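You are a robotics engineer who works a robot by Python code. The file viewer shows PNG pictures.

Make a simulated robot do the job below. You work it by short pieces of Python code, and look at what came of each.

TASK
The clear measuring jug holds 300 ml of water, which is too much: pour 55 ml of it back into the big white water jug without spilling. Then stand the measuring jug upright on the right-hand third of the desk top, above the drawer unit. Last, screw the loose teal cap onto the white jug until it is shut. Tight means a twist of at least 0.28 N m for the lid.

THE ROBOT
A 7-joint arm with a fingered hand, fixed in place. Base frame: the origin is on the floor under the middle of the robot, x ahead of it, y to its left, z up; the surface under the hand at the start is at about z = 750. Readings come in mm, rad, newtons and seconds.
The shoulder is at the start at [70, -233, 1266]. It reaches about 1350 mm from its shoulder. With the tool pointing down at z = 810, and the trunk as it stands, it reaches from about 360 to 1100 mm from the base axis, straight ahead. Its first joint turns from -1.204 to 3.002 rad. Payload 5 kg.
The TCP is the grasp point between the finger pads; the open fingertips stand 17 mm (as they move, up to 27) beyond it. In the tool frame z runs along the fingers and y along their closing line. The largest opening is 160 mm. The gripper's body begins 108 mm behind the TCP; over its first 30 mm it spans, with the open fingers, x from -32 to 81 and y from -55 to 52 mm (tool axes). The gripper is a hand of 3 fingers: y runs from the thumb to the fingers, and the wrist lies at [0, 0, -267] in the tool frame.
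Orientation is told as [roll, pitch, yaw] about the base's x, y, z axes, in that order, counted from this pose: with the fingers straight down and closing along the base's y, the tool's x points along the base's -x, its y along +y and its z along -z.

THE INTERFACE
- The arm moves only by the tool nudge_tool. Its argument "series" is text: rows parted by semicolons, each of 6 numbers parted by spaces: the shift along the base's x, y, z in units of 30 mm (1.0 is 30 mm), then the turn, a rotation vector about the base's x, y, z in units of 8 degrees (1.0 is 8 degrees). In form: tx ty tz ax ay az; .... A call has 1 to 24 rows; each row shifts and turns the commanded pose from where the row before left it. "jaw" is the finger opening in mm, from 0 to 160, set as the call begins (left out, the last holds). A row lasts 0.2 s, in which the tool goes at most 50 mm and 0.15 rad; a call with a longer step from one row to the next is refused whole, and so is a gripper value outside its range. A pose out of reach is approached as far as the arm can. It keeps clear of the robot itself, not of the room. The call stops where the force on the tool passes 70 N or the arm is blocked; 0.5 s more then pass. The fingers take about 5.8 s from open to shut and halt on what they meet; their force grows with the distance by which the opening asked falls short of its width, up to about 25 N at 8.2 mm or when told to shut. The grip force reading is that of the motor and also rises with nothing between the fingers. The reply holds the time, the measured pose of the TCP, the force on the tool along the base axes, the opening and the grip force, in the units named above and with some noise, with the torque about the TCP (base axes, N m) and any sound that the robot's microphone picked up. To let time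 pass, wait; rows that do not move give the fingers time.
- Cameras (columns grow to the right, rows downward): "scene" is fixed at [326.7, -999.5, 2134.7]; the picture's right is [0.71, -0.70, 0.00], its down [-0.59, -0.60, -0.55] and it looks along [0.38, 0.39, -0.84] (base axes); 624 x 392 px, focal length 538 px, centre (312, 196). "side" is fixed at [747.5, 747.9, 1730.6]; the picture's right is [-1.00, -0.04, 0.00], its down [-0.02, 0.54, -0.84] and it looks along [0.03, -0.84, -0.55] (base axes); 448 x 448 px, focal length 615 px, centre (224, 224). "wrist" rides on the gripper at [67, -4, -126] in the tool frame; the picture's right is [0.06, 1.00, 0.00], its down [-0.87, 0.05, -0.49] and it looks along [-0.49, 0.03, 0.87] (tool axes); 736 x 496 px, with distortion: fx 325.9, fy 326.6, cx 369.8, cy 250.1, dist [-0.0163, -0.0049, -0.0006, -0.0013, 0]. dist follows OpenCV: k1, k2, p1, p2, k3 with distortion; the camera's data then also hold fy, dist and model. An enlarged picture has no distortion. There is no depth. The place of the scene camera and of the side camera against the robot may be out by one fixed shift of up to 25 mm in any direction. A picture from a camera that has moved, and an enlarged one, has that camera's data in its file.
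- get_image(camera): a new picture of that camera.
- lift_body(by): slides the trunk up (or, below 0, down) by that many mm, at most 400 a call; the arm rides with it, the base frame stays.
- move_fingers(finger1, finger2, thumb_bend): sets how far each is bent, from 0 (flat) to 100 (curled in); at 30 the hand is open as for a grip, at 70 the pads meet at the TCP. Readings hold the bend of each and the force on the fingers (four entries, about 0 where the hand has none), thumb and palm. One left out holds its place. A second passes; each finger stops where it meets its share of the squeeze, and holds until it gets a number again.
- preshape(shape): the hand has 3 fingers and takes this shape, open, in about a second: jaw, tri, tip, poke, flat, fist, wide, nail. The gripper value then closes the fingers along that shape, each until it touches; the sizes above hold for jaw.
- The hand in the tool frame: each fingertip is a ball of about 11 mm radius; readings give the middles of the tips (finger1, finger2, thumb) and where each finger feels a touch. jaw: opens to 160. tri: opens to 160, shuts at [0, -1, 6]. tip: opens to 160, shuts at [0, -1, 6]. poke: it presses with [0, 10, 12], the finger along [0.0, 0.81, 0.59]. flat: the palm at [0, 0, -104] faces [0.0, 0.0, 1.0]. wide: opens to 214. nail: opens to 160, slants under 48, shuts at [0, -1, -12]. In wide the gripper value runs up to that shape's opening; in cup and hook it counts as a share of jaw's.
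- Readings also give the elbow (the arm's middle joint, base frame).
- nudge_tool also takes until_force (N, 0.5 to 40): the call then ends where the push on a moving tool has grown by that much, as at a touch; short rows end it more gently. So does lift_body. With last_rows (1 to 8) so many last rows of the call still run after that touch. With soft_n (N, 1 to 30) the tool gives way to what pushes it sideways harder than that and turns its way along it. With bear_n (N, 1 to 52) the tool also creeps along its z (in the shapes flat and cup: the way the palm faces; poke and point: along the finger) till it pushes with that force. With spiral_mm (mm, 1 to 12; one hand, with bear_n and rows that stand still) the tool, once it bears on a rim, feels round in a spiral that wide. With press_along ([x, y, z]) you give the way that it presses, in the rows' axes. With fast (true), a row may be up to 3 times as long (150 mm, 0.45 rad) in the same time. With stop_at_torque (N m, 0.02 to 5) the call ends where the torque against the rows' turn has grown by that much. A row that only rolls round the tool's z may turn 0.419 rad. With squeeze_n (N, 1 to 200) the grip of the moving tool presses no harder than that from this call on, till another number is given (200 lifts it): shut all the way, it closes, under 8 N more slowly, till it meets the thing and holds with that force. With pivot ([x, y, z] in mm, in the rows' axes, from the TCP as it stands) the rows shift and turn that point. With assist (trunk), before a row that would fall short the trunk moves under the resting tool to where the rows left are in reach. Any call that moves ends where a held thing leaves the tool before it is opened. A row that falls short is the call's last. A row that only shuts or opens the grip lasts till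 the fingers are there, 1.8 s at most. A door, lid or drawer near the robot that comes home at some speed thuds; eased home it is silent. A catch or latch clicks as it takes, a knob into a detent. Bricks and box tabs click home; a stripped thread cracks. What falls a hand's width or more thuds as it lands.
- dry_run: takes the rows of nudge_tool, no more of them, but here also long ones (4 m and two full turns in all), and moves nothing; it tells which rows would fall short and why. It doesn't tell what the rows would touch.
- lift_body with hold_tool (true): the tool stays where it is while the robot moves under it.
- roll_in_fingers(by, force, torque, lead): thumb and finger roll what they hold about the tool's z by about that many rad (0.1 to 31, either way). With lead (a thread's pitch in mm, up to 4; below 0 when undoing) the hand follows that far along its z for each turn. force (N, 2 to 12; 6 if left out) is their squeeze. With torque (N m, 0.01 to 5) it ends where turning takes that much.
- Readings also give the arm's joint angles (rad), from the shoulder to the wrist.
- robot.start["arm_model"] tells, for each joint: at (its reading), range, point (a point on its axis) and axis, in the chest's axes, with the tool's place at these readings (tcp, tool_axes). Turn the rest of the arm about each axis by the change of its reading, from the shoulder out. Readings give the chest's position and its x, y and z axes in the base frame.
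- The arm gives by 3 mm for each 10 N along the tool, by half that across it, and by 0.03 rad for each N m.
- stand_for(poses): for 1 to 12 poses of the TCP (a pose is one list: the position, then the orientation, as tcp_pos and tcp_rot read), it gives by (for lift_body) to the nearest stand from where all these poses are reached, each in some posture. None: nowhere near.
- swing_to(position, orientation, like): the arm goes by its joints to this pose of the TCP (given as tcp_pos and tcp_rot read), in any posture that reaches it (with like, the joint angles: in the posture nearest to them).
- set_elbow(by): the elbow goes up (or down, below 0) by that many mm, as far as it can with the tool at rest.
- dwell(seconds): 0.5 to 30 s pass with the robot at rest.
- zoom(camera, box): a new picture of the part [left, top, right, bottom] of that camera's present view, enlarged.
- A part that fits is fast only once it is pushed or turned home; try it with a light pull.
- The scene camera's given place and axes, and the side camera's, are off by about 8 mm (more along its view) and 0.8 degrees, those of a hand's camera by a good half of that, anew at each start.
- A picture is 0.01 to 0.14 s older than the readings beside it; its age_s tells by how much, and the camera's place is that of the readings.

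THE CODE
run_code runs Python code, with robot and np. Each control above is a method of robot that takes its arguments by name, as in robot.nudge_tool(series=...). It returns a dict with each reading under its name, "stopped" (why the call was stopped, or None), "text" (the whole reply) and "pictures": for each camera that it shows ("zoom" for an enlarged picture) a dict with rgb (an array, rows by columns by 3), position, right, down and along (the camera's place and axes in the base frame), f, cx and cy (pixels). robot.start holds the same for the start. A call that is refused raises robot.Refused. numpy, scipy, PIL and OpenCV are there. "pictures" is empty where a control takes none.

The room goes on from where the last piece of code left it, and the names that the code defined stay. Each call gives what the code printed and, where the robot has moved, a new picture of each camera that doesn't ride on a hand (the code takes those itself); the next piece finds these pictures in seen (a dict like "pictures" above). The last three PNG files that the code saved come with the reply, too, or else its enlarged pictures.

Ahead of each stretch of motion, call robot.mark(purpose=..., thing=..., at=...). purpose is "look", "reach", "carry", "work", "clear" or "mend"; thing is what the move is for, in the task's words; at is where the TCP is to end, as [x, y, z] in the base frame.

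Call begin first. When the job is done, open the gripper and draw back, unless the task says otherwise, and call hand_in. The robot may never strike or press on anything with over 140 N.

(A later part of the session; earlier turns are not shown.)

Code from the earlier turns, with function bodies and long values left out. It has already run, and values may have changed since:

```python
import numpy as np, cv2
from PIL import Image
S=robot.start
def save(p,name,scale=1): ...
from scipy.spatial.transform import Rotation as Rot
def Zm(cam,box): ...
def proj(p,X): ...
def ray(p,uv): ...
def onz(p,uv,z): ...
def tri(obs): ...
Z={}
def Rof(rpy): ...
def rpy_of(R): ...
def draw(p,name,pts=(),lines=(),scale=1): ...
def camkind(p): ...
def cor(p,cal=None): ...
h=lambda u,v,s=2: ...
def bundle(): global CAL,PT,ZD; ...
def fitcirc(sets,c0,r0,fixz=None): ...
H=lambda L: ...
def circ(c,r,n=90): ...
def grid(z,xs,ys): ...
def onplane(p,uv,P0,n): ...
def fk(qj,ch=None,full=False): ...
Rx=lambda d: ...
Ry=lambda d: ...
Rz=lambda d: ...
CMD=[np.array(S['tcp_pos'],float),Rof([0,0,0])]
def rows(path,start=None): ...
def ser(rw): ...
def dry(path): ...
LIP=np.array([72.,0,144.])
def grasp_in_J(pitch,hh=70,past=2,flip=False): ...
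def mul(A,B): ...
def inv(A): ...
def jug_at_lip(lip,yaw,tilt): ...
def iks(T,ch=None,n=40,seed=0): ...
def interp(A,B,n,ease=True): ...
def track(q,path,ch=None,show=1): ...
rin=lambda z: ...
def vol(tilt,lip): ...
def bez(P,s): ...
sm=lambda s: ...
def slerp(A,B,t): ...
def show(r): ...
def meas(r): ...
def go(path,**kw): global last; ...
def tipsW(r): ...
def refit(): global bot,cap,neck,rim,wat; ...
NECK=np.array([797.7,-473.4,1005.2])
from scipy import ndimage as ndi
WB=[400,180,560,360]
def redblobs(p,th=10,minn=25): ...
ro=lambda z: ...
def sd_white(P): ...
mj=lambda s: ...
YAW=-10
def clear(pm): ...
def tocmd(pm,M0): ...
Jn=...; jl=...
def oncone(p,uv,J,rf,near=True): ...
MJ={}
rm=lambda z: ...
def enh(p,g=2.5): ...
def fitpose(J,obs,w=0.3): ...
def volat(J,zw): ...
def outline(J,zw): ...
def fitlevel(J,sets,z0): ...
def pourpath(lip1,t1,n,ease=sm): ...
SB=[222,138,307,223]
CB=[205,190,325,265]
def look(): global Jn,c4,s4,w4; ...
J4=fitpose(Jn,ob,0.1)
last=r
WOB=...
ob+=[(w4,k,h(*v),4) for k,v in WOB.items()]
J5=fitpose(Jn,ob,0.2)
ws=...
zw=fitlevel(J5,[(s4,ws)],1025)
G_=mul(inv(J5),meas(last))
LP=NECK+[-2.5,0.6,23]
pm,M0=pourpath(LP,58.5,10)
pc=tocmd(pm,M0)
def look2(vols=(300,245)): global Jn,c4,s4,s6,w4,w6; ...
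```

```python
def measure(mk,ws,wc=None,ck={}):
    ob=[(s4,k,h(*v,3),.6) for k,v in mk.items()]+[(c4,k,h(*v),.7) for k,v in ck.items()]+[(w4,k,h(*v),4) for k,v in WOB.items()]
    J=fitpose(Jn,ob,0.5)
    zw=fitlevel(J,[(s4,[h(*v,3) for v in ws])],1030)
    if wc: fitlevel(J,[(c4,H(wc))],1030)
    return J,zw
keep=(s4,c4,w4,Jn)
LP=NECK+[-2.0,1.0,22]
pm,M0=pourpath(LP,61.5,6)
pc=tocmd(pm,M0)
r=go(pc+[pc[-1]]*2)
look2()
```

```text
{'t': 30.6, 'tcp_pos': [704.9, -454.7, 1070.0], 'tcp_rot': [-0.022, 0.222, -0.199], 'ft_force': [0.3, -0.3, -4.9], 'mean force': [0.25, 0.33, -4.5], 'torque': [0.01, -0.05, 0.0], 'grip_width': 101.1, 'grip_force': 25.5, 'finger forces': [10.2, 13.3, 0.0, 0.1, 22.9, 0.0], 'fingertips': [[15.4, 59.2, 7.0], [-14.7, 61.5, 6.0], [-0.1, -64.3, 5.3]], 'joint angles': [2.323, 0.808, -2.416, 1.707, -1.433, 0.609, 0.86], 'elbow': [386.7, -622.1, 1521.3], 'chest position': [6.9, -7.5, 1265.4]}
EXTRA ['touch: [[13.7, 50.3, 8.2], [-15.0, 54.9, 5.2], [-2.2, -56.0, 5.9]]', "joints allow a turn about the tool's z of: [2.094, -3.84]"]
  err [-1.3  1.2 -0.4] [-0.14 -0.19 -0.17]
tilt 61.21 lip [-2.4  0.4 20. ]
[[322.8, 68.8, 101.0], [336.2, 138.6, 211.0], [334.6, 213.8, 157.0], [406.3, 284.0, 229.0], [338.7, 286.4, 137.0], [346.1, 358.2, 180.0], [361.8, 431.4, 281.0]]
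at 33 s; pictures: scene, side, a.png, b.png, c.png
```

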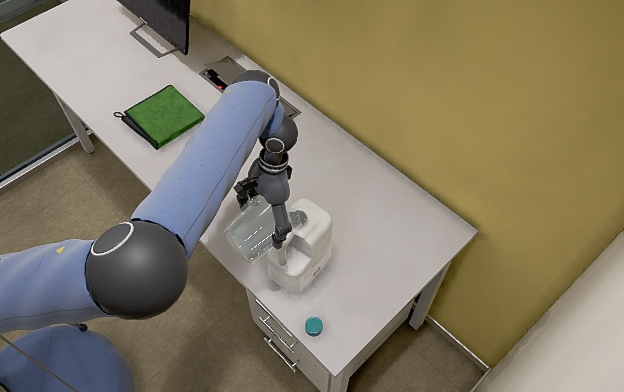

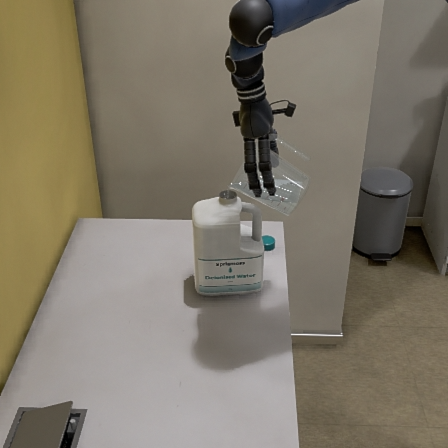

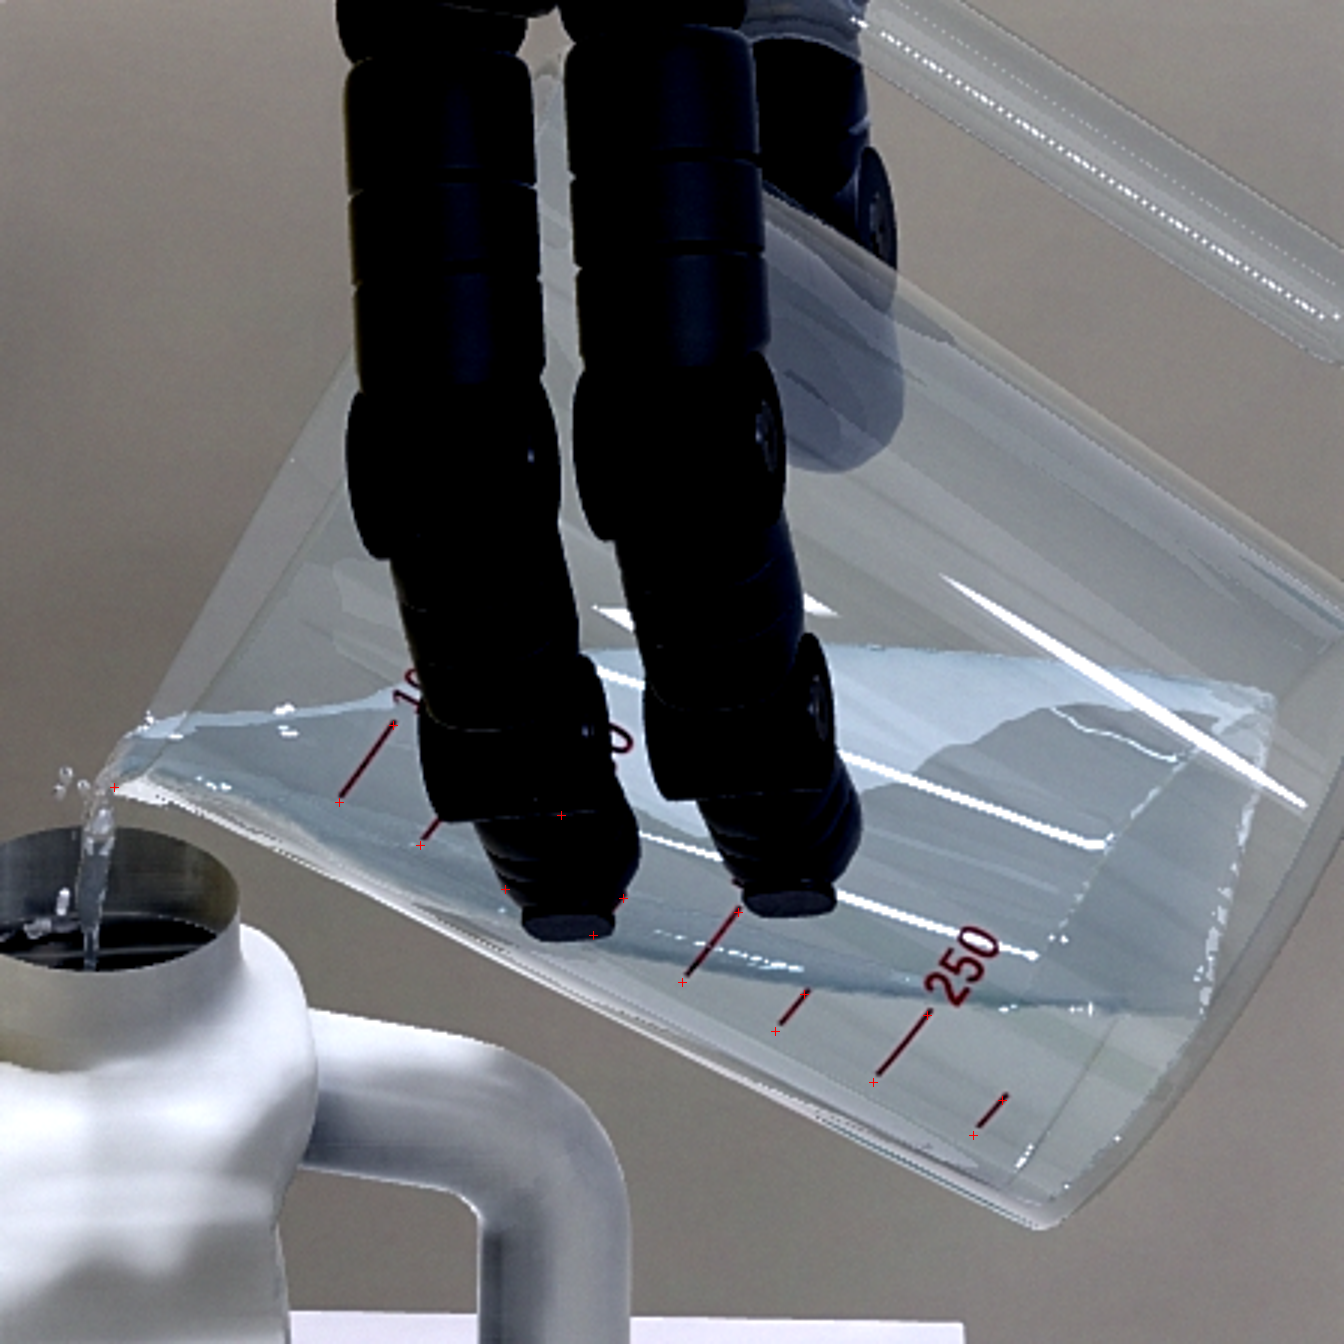

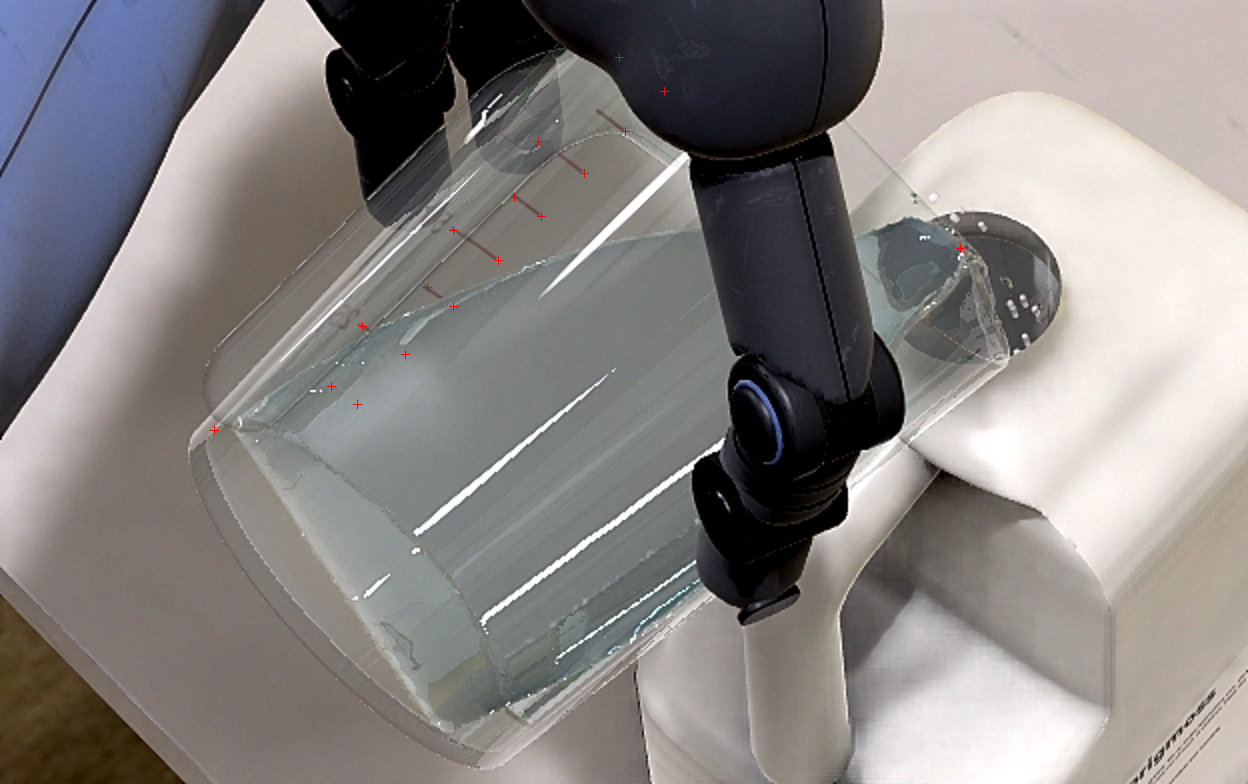

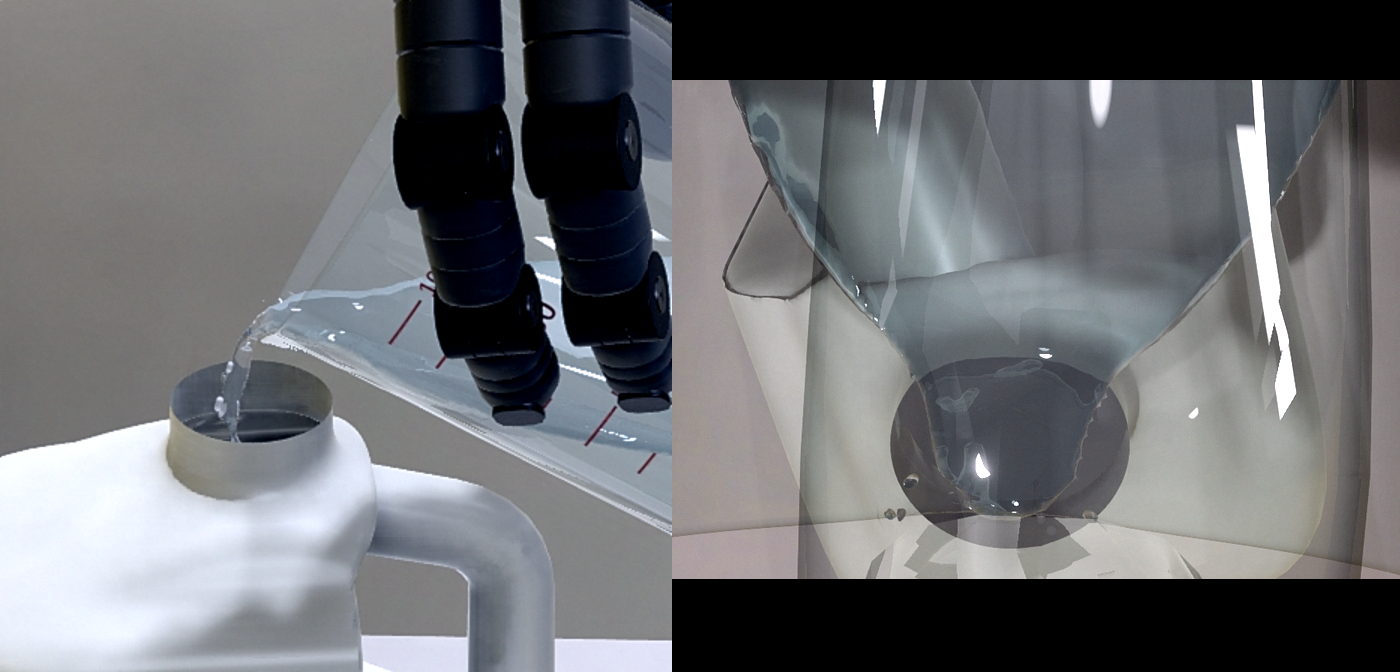

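```python
import time
t0=time.time()
J6,zw=measure({'a1000':(341,798),'b1000':(396,720),'a875':(422,841),'a500':(686,977),'a375':(780,1025),'b375':(808,989),'a250':(877,1076),'b250':(932,1009),'a125':(978,1128),'b125':(1007,1094)},
  [(700,966),(850,993),(1050,1011),(1180,1016),(1242,860),(1200,678),(950,652)],ck={'a500':(499,260),'a750':(584,173)})
def autolevel(p,J,z0):
    q=cor(p);a=p['rgb'].astype(float);b=ndi.gaussian_filter((a[...,2]+a[...,1]-2*a[...,0])/(a.sum(2)+60),0.7)
    zs=z0+np.arange(-9,2,.2);sc_=[]
    for z in zs:
        O=outline(J,z);Q=(O-J[0])@J[1];e=[]
        for m,sg in(((Q[:,2]>8)&(Q[:,2]<30)&(Q[:,1]>0),1),((Q[:,2]>8)&(Q[:,2]<50)&(Q[:,1]<0),-1)):
            uv=proj(q,O[m])-.5
            e.append(sg*np.mean(ndi.map_coordinates(b,[uv[:,1]-1.5,uv[:,0]],order=1)-ndi.map_coordinates(b,[uv[:,1]+1.5,uv[:,0]],order=1)))
        sc_.append(e)
    zb_=zs[np.argmax(ndi.gaussian_filter1d(np.array(sc_),2,axis=0),0)]
    return [round(volat(J,z)) for z in zb_],zb_.mean()
print('old',autolevel(s4,J6,zw))
s7=Zm('side',SB); v,z7=autolevel(s7,J6,zw); print('now',v,z7)
from scipy.optimize import brentq
z245=brentq(lambda z:volat(J6,z)-245,1000,1050)
draw(enh(cor(s7),2),'a.png',[J6[0]+J6[1]@X for X in MJ.values()],lines=[outline(J6,z245)],scale=2)
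print(time.time()-t0)
```

```text
shift [-0.22  0.31  1.31] [-0.34  0.11  0.3 ] rms 1.3 tilt 61.26 lip [-2.6  1.  21.2] down az 0.6
level [1033.68] vol 278.1 res [-0.8  0.2  0.1  0.1  0.2  0.7 -0.7] lip above water -7.3
old ([281, 278], np.float64(1033.7848464932003))
now [257, 257] 1031.8848464932003
34.3726110458374
at 36 s; pictures: a.png
```

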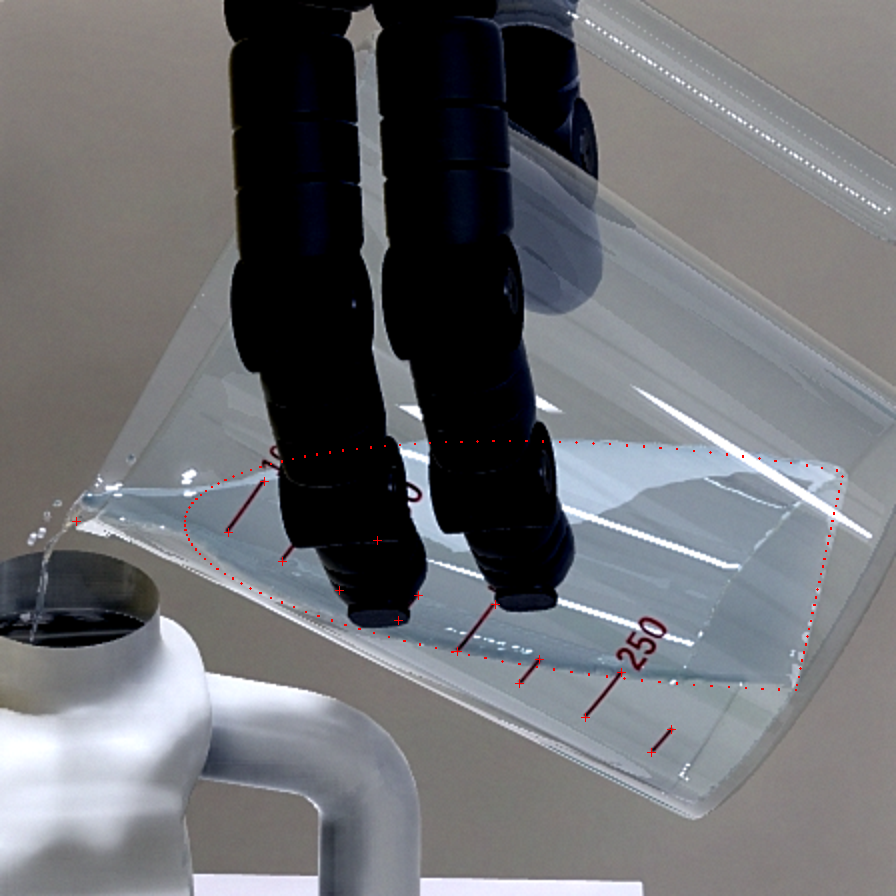

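```python
cur=(s4,c4,w4,Jn); s4,c4,w4,Jn=keep
Jb,zb0=measure({'a1000':(355,795),'b1000':(414,721),'a875':(435,840),'a500':(691,987),'a375':(781,1039),'b375':(813,1005),'a250':(876,1094),'b250':(934,1030),'a125':(974,1149),'b125':(1005,1117)},
  [(700,966),(850,997),(1050,1017),(1180,1019),(1262,860),(1200,685),(950,654)],ck={'a500':(498,268),'a750':(580,180)})
print('baseline',autolevel(s4,Jb,zb0+2))
s4,c4,w4,Jn=cur
s8=Zm('side',SB); v,z8=autolevel(s8,J6,zw); print('now',v,z8)
draw(enh(cor(s8),2),'a.png',[J6[0]+J6[1]@X for X in MJ.values()],lines=[outline(J6,z245)],scale=3)
```

```text
shift [-1.03  0.88  0.  ] [-0.4   0.15 -0.38] rms 0.63 tilt 58.71 lip [-3.7 -0.7 23.2] down az 0.7
level [1032.65] vol 295.6 res [-1.8 -0.1  0.5  0.3 -0.5  0.3 -0.5] lip above water -4.2
baseline ([291, 296], np.float64(1032.450253175686))
now [245, 252] 1031.1848464932002
at 38 s; pictures: a.png
```

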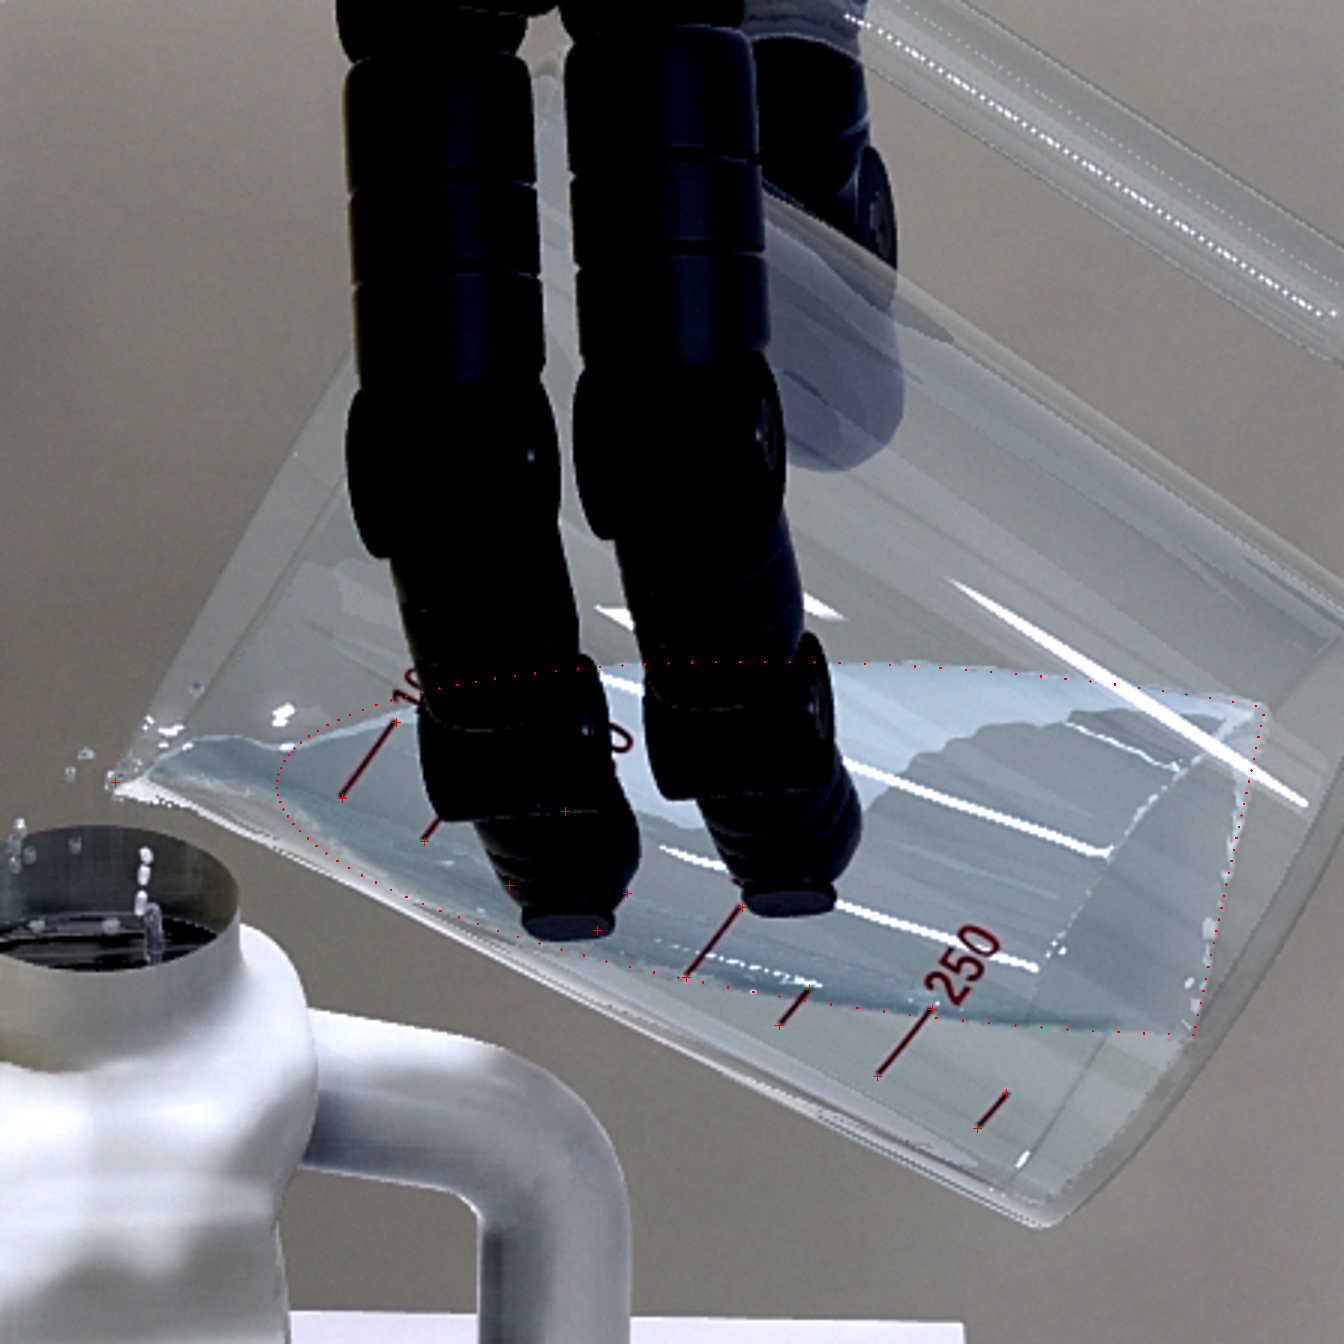

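```python
G_=mul(inv(J6),meas(last))
def tiltof(r): return np.degrees(np.arccos(mul(meas(r),inv(G_))[1][2,2]))
def pivot(dt,n,dl=(0,0,0),ease=sm):
    M0=meas(last);Jc=mul(M0,inv(G_));l0=Jc[0]+Jc[1]@LIP;ax=Rz(YAW)[:,1];pm=[]
    for i in range(1,n+1):
        s=ease(i/n);R=Rot.from_rotvec(ax*np.radians(dt)*s).as_matrix()@Jc[1];pm.append(mul((l0+np.array(dl)*s-R@LIP,R),G_))
    return tocmd(pm,M0)
ta=tiltof(last)
r=go(pivot(1.0,3,(-1,0,0),ease=lambda s:s)); d=tiltof(r)-ta
ex=max(19*d+4,9.5); T=-4.5*np.log(1-8.5/ex); hold=int(np.clip(round((T-1.1)/0.2),0,12)); print('dtilt',d,'T',T,'hold',hold)
pc=[tuple(CMD)]*hold+pivot(58.7-tiltof(r),5,(0,0,2),ease=lambda s:np.sin(s*np.pi/2))
r=go(pc+[pc[-1]]*4)
look2()
print(autolevel(s4,Jn,(Jn[0]+Jn[1]@LIP)[2]+4))
```

```text
{'t': 41.5, 'tcp_pos': [704.4, -454.2, 1071.9], 'tcp_rot': [-0.019, 0.239, -0.198], 'ft_force': [-0.7, 1.0, -4.0], 'torque': [-0.03, -0.09, 0.01], 'grip_width': 100.9, 'grip_force': 24.8, 'finger forces': [9.7, 12.7, 0.0, 0.1, 22.1, 0.0], 'fingertips': [[15.4, 59.2, 7.0], [-14.7, 61.5, 6.0], [-0.1, -64.3, 5.3]], 'joint angles': [2.339, 0.787, -2.454, 1.698, -1.414, 0.642, 0.853], 'elbow': [388.4, -612.0, 1531.4], 'chest position': [5.6, -5.6, 1265.0]}
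EXTRA ['touch: [[14.3, 51.1, 7.5], [-14.8, 55.4, 5.5], [-0.7, -55.5, 6.0]]', "joints allow a turn about the tool's z of: [2.094, -3.84]"]
  err [-1.6  1.9 -0.1] [ 0.04 -0.25 -0.15]
dtilt 0.968765995430303 T 2.146469705628917 hold 5
{'t': 44.6, 'tcp_pos': [701.0, -453.0, 1068.5], 'tcp_rot': [-0.018, 0.186, -0.197], 'ft_force': [-0.5, -0.5, -2.9], 'mean force': [0.1, 0.21, -4.16], 'torque': [0.02, -0.06, 0.0], 'grip_width': 100.9, 'grip_force': 25.0, 'finger forces': [9.7, 12.8, 0.1, 0.0, 22.1, 0.1], 'fingertips': [[15.4, 59.2, 7.0], [-14.7, 61.5, 6.0], [-0.1, -64.3, 5.3]], 'joint angles': [2.354, 0.82, -2.44, 1.749, -1.386, 0.585, 0.899], 'elbow': [377.1, -627.3, 1527.1], 'chest position': [5.7, -6.1, 1265.1]}
EXTRA ['touch: [[13.7, 50.4, 7.7], [-14.7, 54.5, 4.4], [-1.0, -54.8, 6.0]]', "joints allow a turn about the tool's z of: [2.094, -3.84]"]
  err [-2.4  2.6  0.2] [ 0.12  0.24 -0.1 ]
tilt 59.19 lip [-5.   2.7 23. ]
[[322.7, 68.5, 138.0], [335.7, 138.6, 188.0], [334.8, 213.7, 148.0], [208.6, 247.2, 144.0], [406.1, 284.5, 213.0], [338.6, 286.3, 137.0], [346.7, 358.0, 165.0], [361.8, 431.4, 258.0]]
([239, 237], np.float64(1028.3207882219358))
at 45 s; pictures: scene, side, a.png, b.png, c.png
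```

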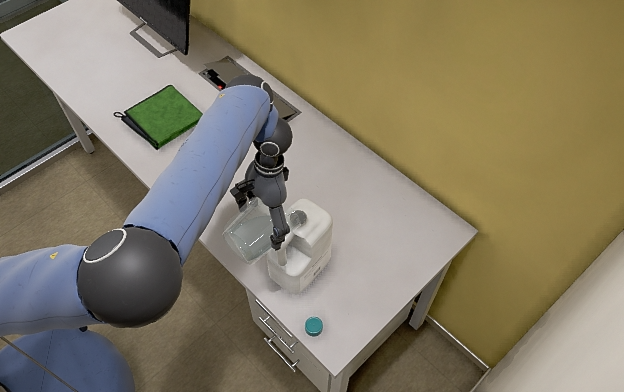

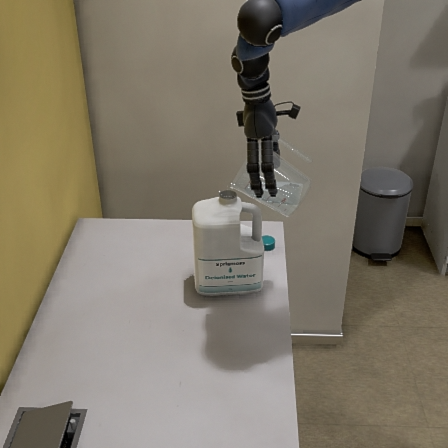

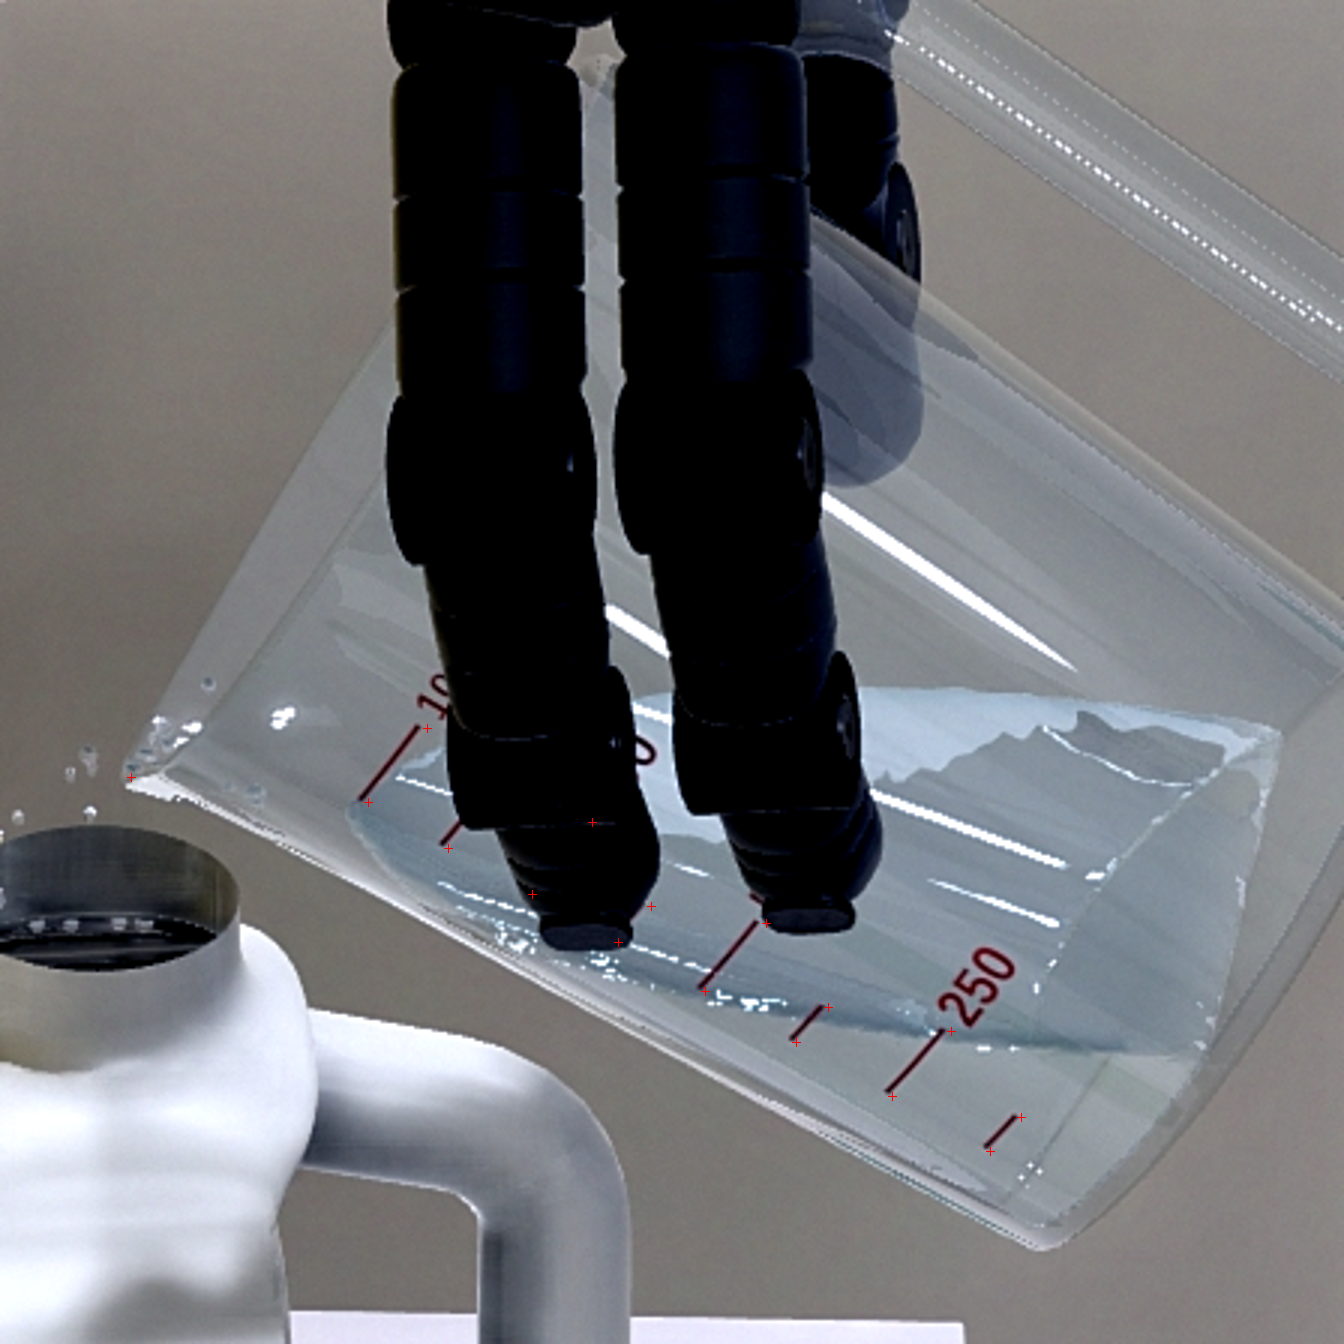

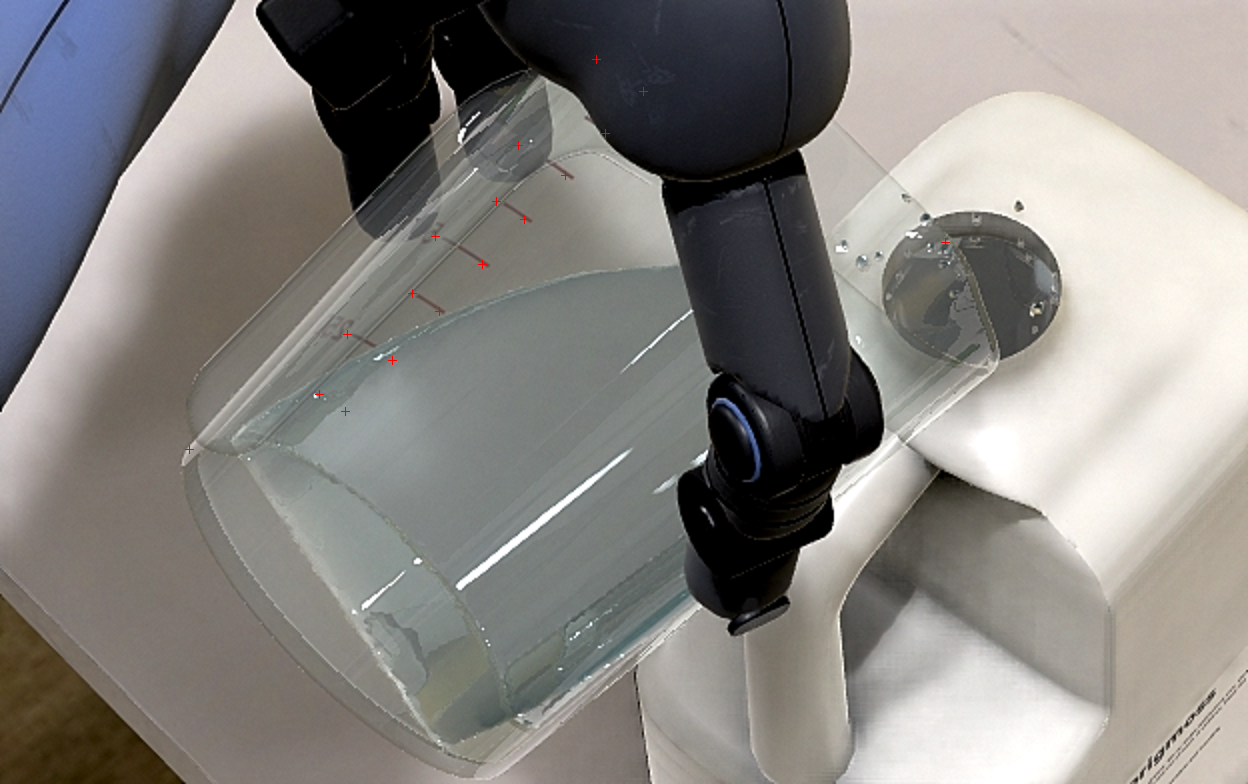

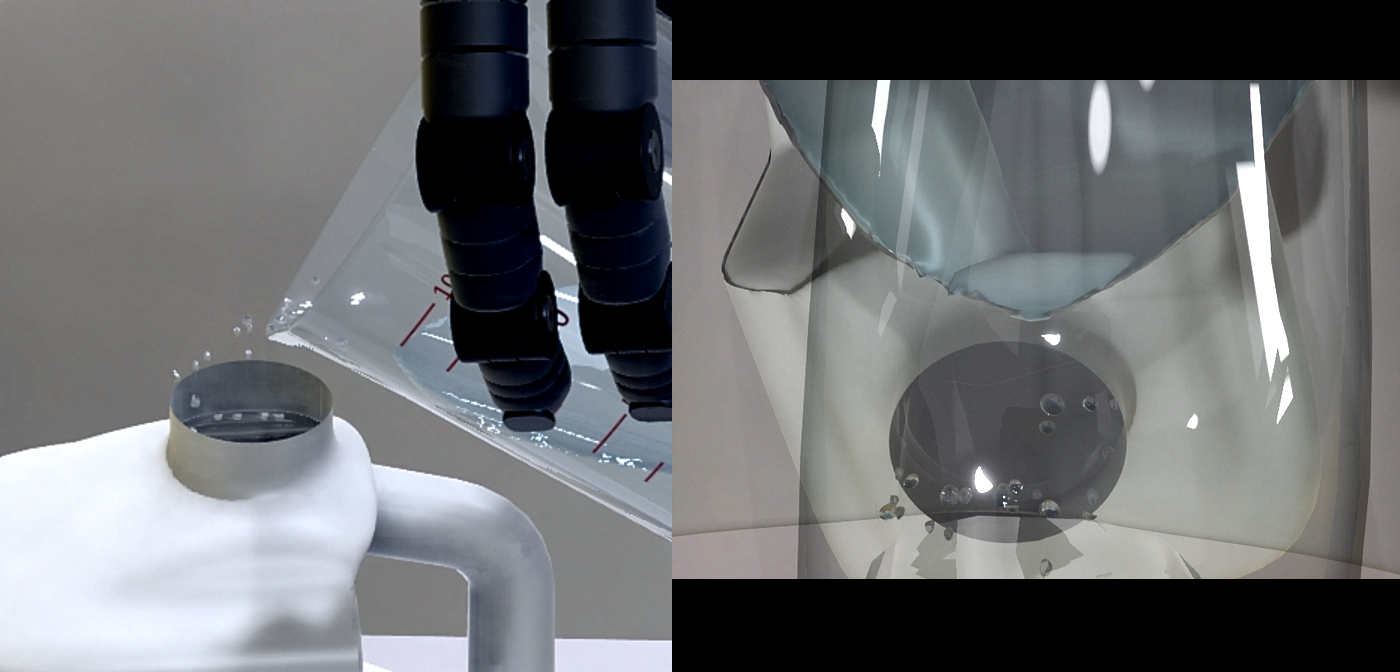

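```python
J7,z7=measure({'a1000':(360,800),'b1000':(419,725),'a875':(441,845),'a500':(699,989),'b500':(757,921),'a375':(791,1040),'b375':(822,1006),'a250':(887,1093),'b250':(944,1029),'a125':(985,1148),'b125':(1016,1115)},
  [(700,997),(850,1026),(1050,1048),(1160,1054),(1244,890),(1200,714),(950,688)],wc=[(600,272),(500,294),(300,394),(350,600),(500,720),(600,675)],ck={'a500':(489,266),'a625':(531,222),'a750':(573,178)})
print(autolevel(s4,J7,z7+2))
print('drop',tri([(cor(s4),h(18,817,3)),(cor(c4),h(1019,206))])[0]-NECK,tri([(cor(s4),h(18,817,3)),(cor(c4),h(1019,206))])[1])
print('drop',tri([(cor(s4),h(88,757,3)),(cor(c4),h(1036,311))])[0]-NECK,tri([(cor(s4),h(88,757,3)),(cor(c4),h(1036,311))])[1])
r=robot.dwell(seconds=1.0); last=r
s9=Zm('side',SB); print(r['mean force'],autolevel(s9,J7,z7+2))
G_=mul(inv(J7),meas(last)); print(G_[0], G_[1].round(3))
```

```text
shift [ 0.38 -0.73  0.16] [-0.3   0.35 -0.65] rms 0.81 tilt 59.49 lip [-5.   0.8 22.7] down az 0.8
level [1028.16] vol 233.8 res [ 0.2  0.3 -0.1 -0.2 -0.4  0.2 -0. ] lip above water -0.3
level [1027.14] vol 222.9 res [-0.   0.8 -0.5 -1.7 -0.9  1.3] lip above water 0.8
([234, 232], np.float64(1028.0647804274117))
drop [13.88799508  1.21748296 15.43842893] [2.6838538439233295, 2.6838538439231776]
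drop [  1.65672663 -20.60230313  11.93849888] [0.3632192031060407, 0.36321920310616246]
[0.22, 0.43, -3.97] ([234, 232], np.float64(1028.0647804274117))
[-10.56991322   2.11242356  83.91843716] [[-0.657  0.01   0.754]
 [ 0.01   1.    -0.004]
 [-0.754  0.005 -0.657]]
at 46 s; pictures: scene, side, 110_zoom.png
```

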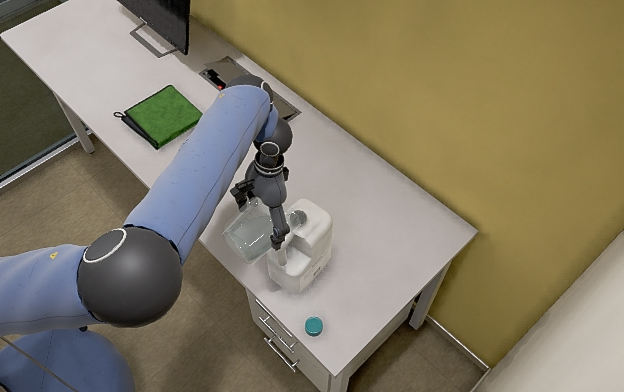

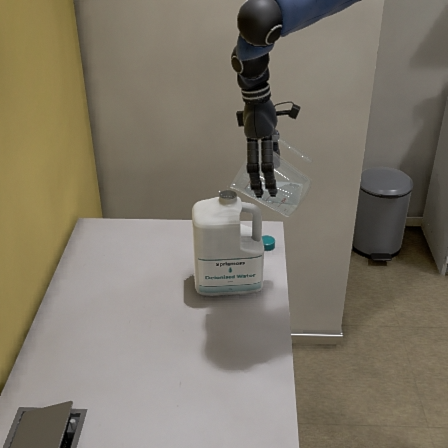

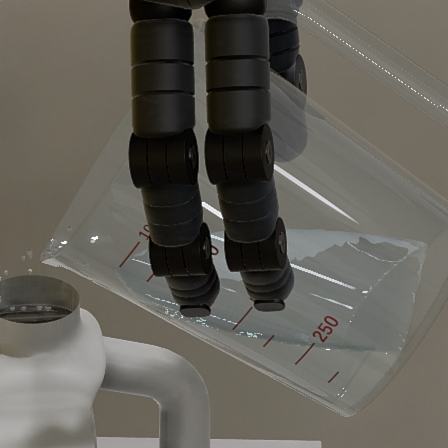

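```python
sd0=sd_white
def sd_white(P):
    Q=P-NECK; dn=np.hypot(np.maximum(np.hypot(Q[:,0],Q[:,1])-23,0),np.maximum(Q[:,2]-17,0)); return np.minimum(sd0(P),dn)
def handpts(op):
    w=op/2+23
    P=[[x,y,z] for x in(-35,0,35) for y in(-57,0,57) for z in(-167,-135,-104)]+[[x,y,z] for x in(60,90) for y in(-20,15) for z in(-145,-110)]
    P+=[[x,s*y,z] for x in(-28,0,28) for s in(-1,1) for y,z in((w,12),(w+8,-20),(max(w+8,75),-50),(max(w-8,66),-80))]+[[x,y,-267] for x,y in((45,0),(-45,0),(0,45),(0,-45))]
    return np.array(P,float)
def hclear(pm,op): return np.round([sd_white(handpts(o)@R.T+p).min() for (p,R),o in zip(pm,np.broadcast_to(op,len(pm)))])
JPL=(np.array([1005,-595,749.3]),Rz(15)); Tpl=mul(JPL,G_); print(Tpl[0])
M0=meas(last); n=24
pm=[(bez([M0[0],[655,-460,1095],[600,-740,1070],[900,-700,1020],Tpl[0]+[0,0,90],Tpl[0]+[0,0,10]],sm(i/n)),slerp(M0[1],Tpl[1],sm(i/n/0.62))) for i in range(1,n+1)]
print(clear(pm));print(hclear(pm,105)); print(np.array([p for p,R in pm]).round()[1::2])
pC=tocmd(pm,M0); print(np.abs(rows(pC)).max(0)); d=dry(pC)
track(last['joint angles'],pm,show=4);
```

```text
[ 994.24351239 -595.69525037  833.21843716]
[ 5.  9. 16. 26. 37. 48. 50. 54. 58. 53. 53. 61. 70. 72. 69. 66. 67. 70. 73. 75. 76. 77. 77. 77.]
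[83. 87. 91. 95. 95. 93. 90. 87. 83. 79. 72. 52. 49. 48. 44. 38. 33. 28. 25. 26. 28. 29. 29. 29.]
[[ 697. -455. 1071.]
 [ 685. -468. 1076.]
 [ 674. -505. 1078.]
 [ 680. -560. 1072.]
 [ 715. -615. 1056.]
 [ 779. -648. 1028.]
 [ 857. -652.  991.]
 [ 925. -636.  949.]
 [ 969. -615.  908.]
 [ 989. -601.  874.]
 [ 994. -596.  851.]
 [ 994. -596.  843.]]
[1.29593944 0.96766546 0.7134474  0.03747966 0.75345628 0.29658465]
every row is in reach
fingertips at the last pose, as now bent (base frame): [[976.0, -540.0, 828.0], [993.0, -533.0, 851.0], [1015.0, -657.0, 840.0]]
[ 685. -468. 1076.] [ 2.44  0.97 -2.43  1.89 -1.32  0.41  0.89] elbow [ 311. -682. 1506.] j5 [ 659. -448. 1429.] err 0.0
[ 680. -560. 1072.] [ 2.55  1.38 -2.37  2.02 -1.29  0.06  0.57] elbow [ 166. -780. 1361.] j5 [ 540. -581. 1404.] err 0.0
[ 779. -648. 1028.] [ 2.34  1.53 -2.31  1.84 -0.84 -0.02  0.1 ] elbow [ 123. -794. 1283.] j5 [ 540. -707. 1291.] err 0.0
[ 925. -636.  949.] [ 1.96  1.27 -2.27  1.57 -0.38  0.05  0.11] elbow [ 260. -761. 1318.] j5 [ 660. -700. 1186.] err 0.0
[ 989. -601.  874.] [ 1.73  1.12 -2.18  1.43 -0.26  0.04  0.15] elbow [ 342. -726. 1289.] j5 [ 724. -666. 1110.] err 0.0
[ 994. -596.  843.] [ 1.64  1.1  -2.12  1.4  -0.25  0.03  0.13] elbow [ 352. -721. 1267.] j5 [ 730. -662. 1080.] err 0.0
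at 46 s; pictures: scene, side
```

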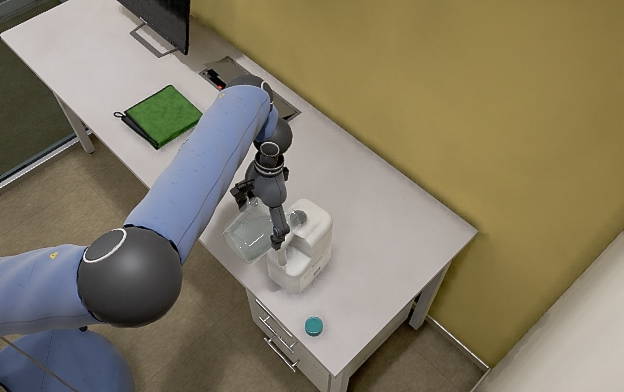

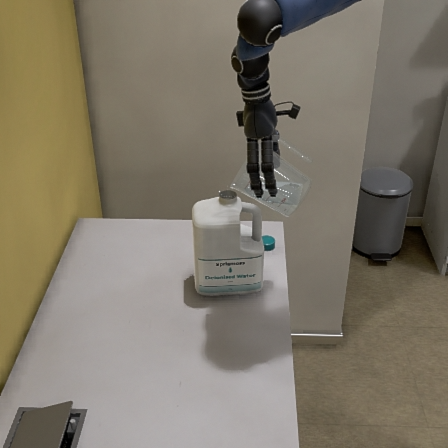

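```python
print('right wall',onz(cor(S['pictures']['scene']),(489,369),80).round(),onz(cor(S['pictures']['side']),(341,341),0).round())
JPL=(np.array([1012,-608,749.3]),Rz(17)); Tpl=mul(JPL,G_); print(Tpl[0])
pm=[(bez([M0[0],[655,-460,1095],[600,-740,1070],[900,-715,1020],Tpl[0]+[0,0,90],Tpl[0]+[0,0,10]],sm(i/n)),slerp(M0[1],Tpl[1],sm(i/n/0.65))) for i in range(1,n+1)]
print(clear(pm));print(hclear(pm,105))
pC=tocmd(pm,M0); d=dry(pC)
if 'every row' in d['text']:
    robot.mark(purpose='carry',thing='measuring jug to the right-hand third of the desk top',at=Tpl[0].round().tolist())
    r=go(pC)
    Jn=mul(meas(r),inv(G_)); print(Jn[0],Jn[1][:,2].round(3))
    def boxat(cam,X,w):
        u,v=proj(cor(S['pictures'][cam]),X)[0]; hh=w*(392/624 if cam=='scene' else 1); return [u-w/2,v-hh/2,u+w/2,v+hh/2]
    c4=Zm('scene',boxat('scene',JPL[0]+[0,0,70],112)); s4=Zm('side',boxat('side',JPL[0]+[0,0,70],85)); w4=Zm('wrist',WB); w7=robot.get_image(camera='wrist')['pictures']['wrist']
    MW=[Jn[0]+Jn[1]@X for X in MJ.values()]; print(redblobs(w4,5,100).tolist())
    draw(enh(cor(s4),1.5),'a.png',MW,scale=3);draw(cor(c4),'b.png',MW,lines=jl(Jn),scale=2);draw(cor(w7),'c.png',MW,scale=1.7)
```

```text
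right wall [ 1233. -1027.    80.] [  371. -1049.     0.]
[1001.27432884 -609.07022285  833.21843716]
[ 5.  9. 16. 24. 35. 49. 53. 57. 61. 57. 58. 68. 79. 83. 81. 79. 80. 83. 86. 89. 90. 90. 90. 90.]
[83. 87. 91. 95. 95. 93. 90. 87. 84. 81. 74. 59. 58. 59. 57. 51. 48. 44. 41. 40. 41. 41. 41. 41.]
every row is in reach
fingertips at the last pose, as now bent (base frame): [[981.0, -555.0, 828.0], [998.0, -546.0, 851.0], [1024.0, -670.0, 840.0]]
{'t': 51.1, 'tcp_pos': [1001.2, -610.6, 843.2], 'tcp_rot': [0.01, -0.852, 0.277], 'ft_force': [0.0, 0.4, -4.2], 'torque': [-0.02, 0.05, 0.05], 'grip_width': 100.8, 'grip_force': 25.4, 'finger forces': [10.9, 12.9, 0.0, 0.1, 22.9, 0.1], 'fingertips': [[15.4, 59.2, 7.0], [-15.2, 62.3, 7.1], [0.3, -64.8, 5.2]], 'joint angles': [1.634, 1.107, -2.096, 1.363, -0.255, 0.086, 0.086], 'elbow': [353.1, -724.7, 1269.5], 'chest position': [6.5, -8.4, 1270.1]}
EXTRA ['touch: [[14.4, 51.0, 7.7], [-15.0, 54.1, 5.0], [-1.0, -56.5, 5.9]]', "joints allow a turn about the tool's z of: [3.142, -3.316]"]
  err [-2.4  1.2  0.2] [ 0.1   0.3  -0.15]
[1011.72551426 -609.46001892  759.25714153] [ 0.002 -0.001  1.   ]
[[322.9, 62.1, 152.0], [337.0, 132.9, 261.0], [333.2, 209.1, 163.0], [401.4, 270.6, 618.0], [479.3, 240.1, 173.0], [335.5, 281.8, 132.0], [342.9, 353.6, 176.0], [358.7, 426.7, 303.0]]
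at 53 s; pictures: scene, side, a.png, b.png, c.png
```

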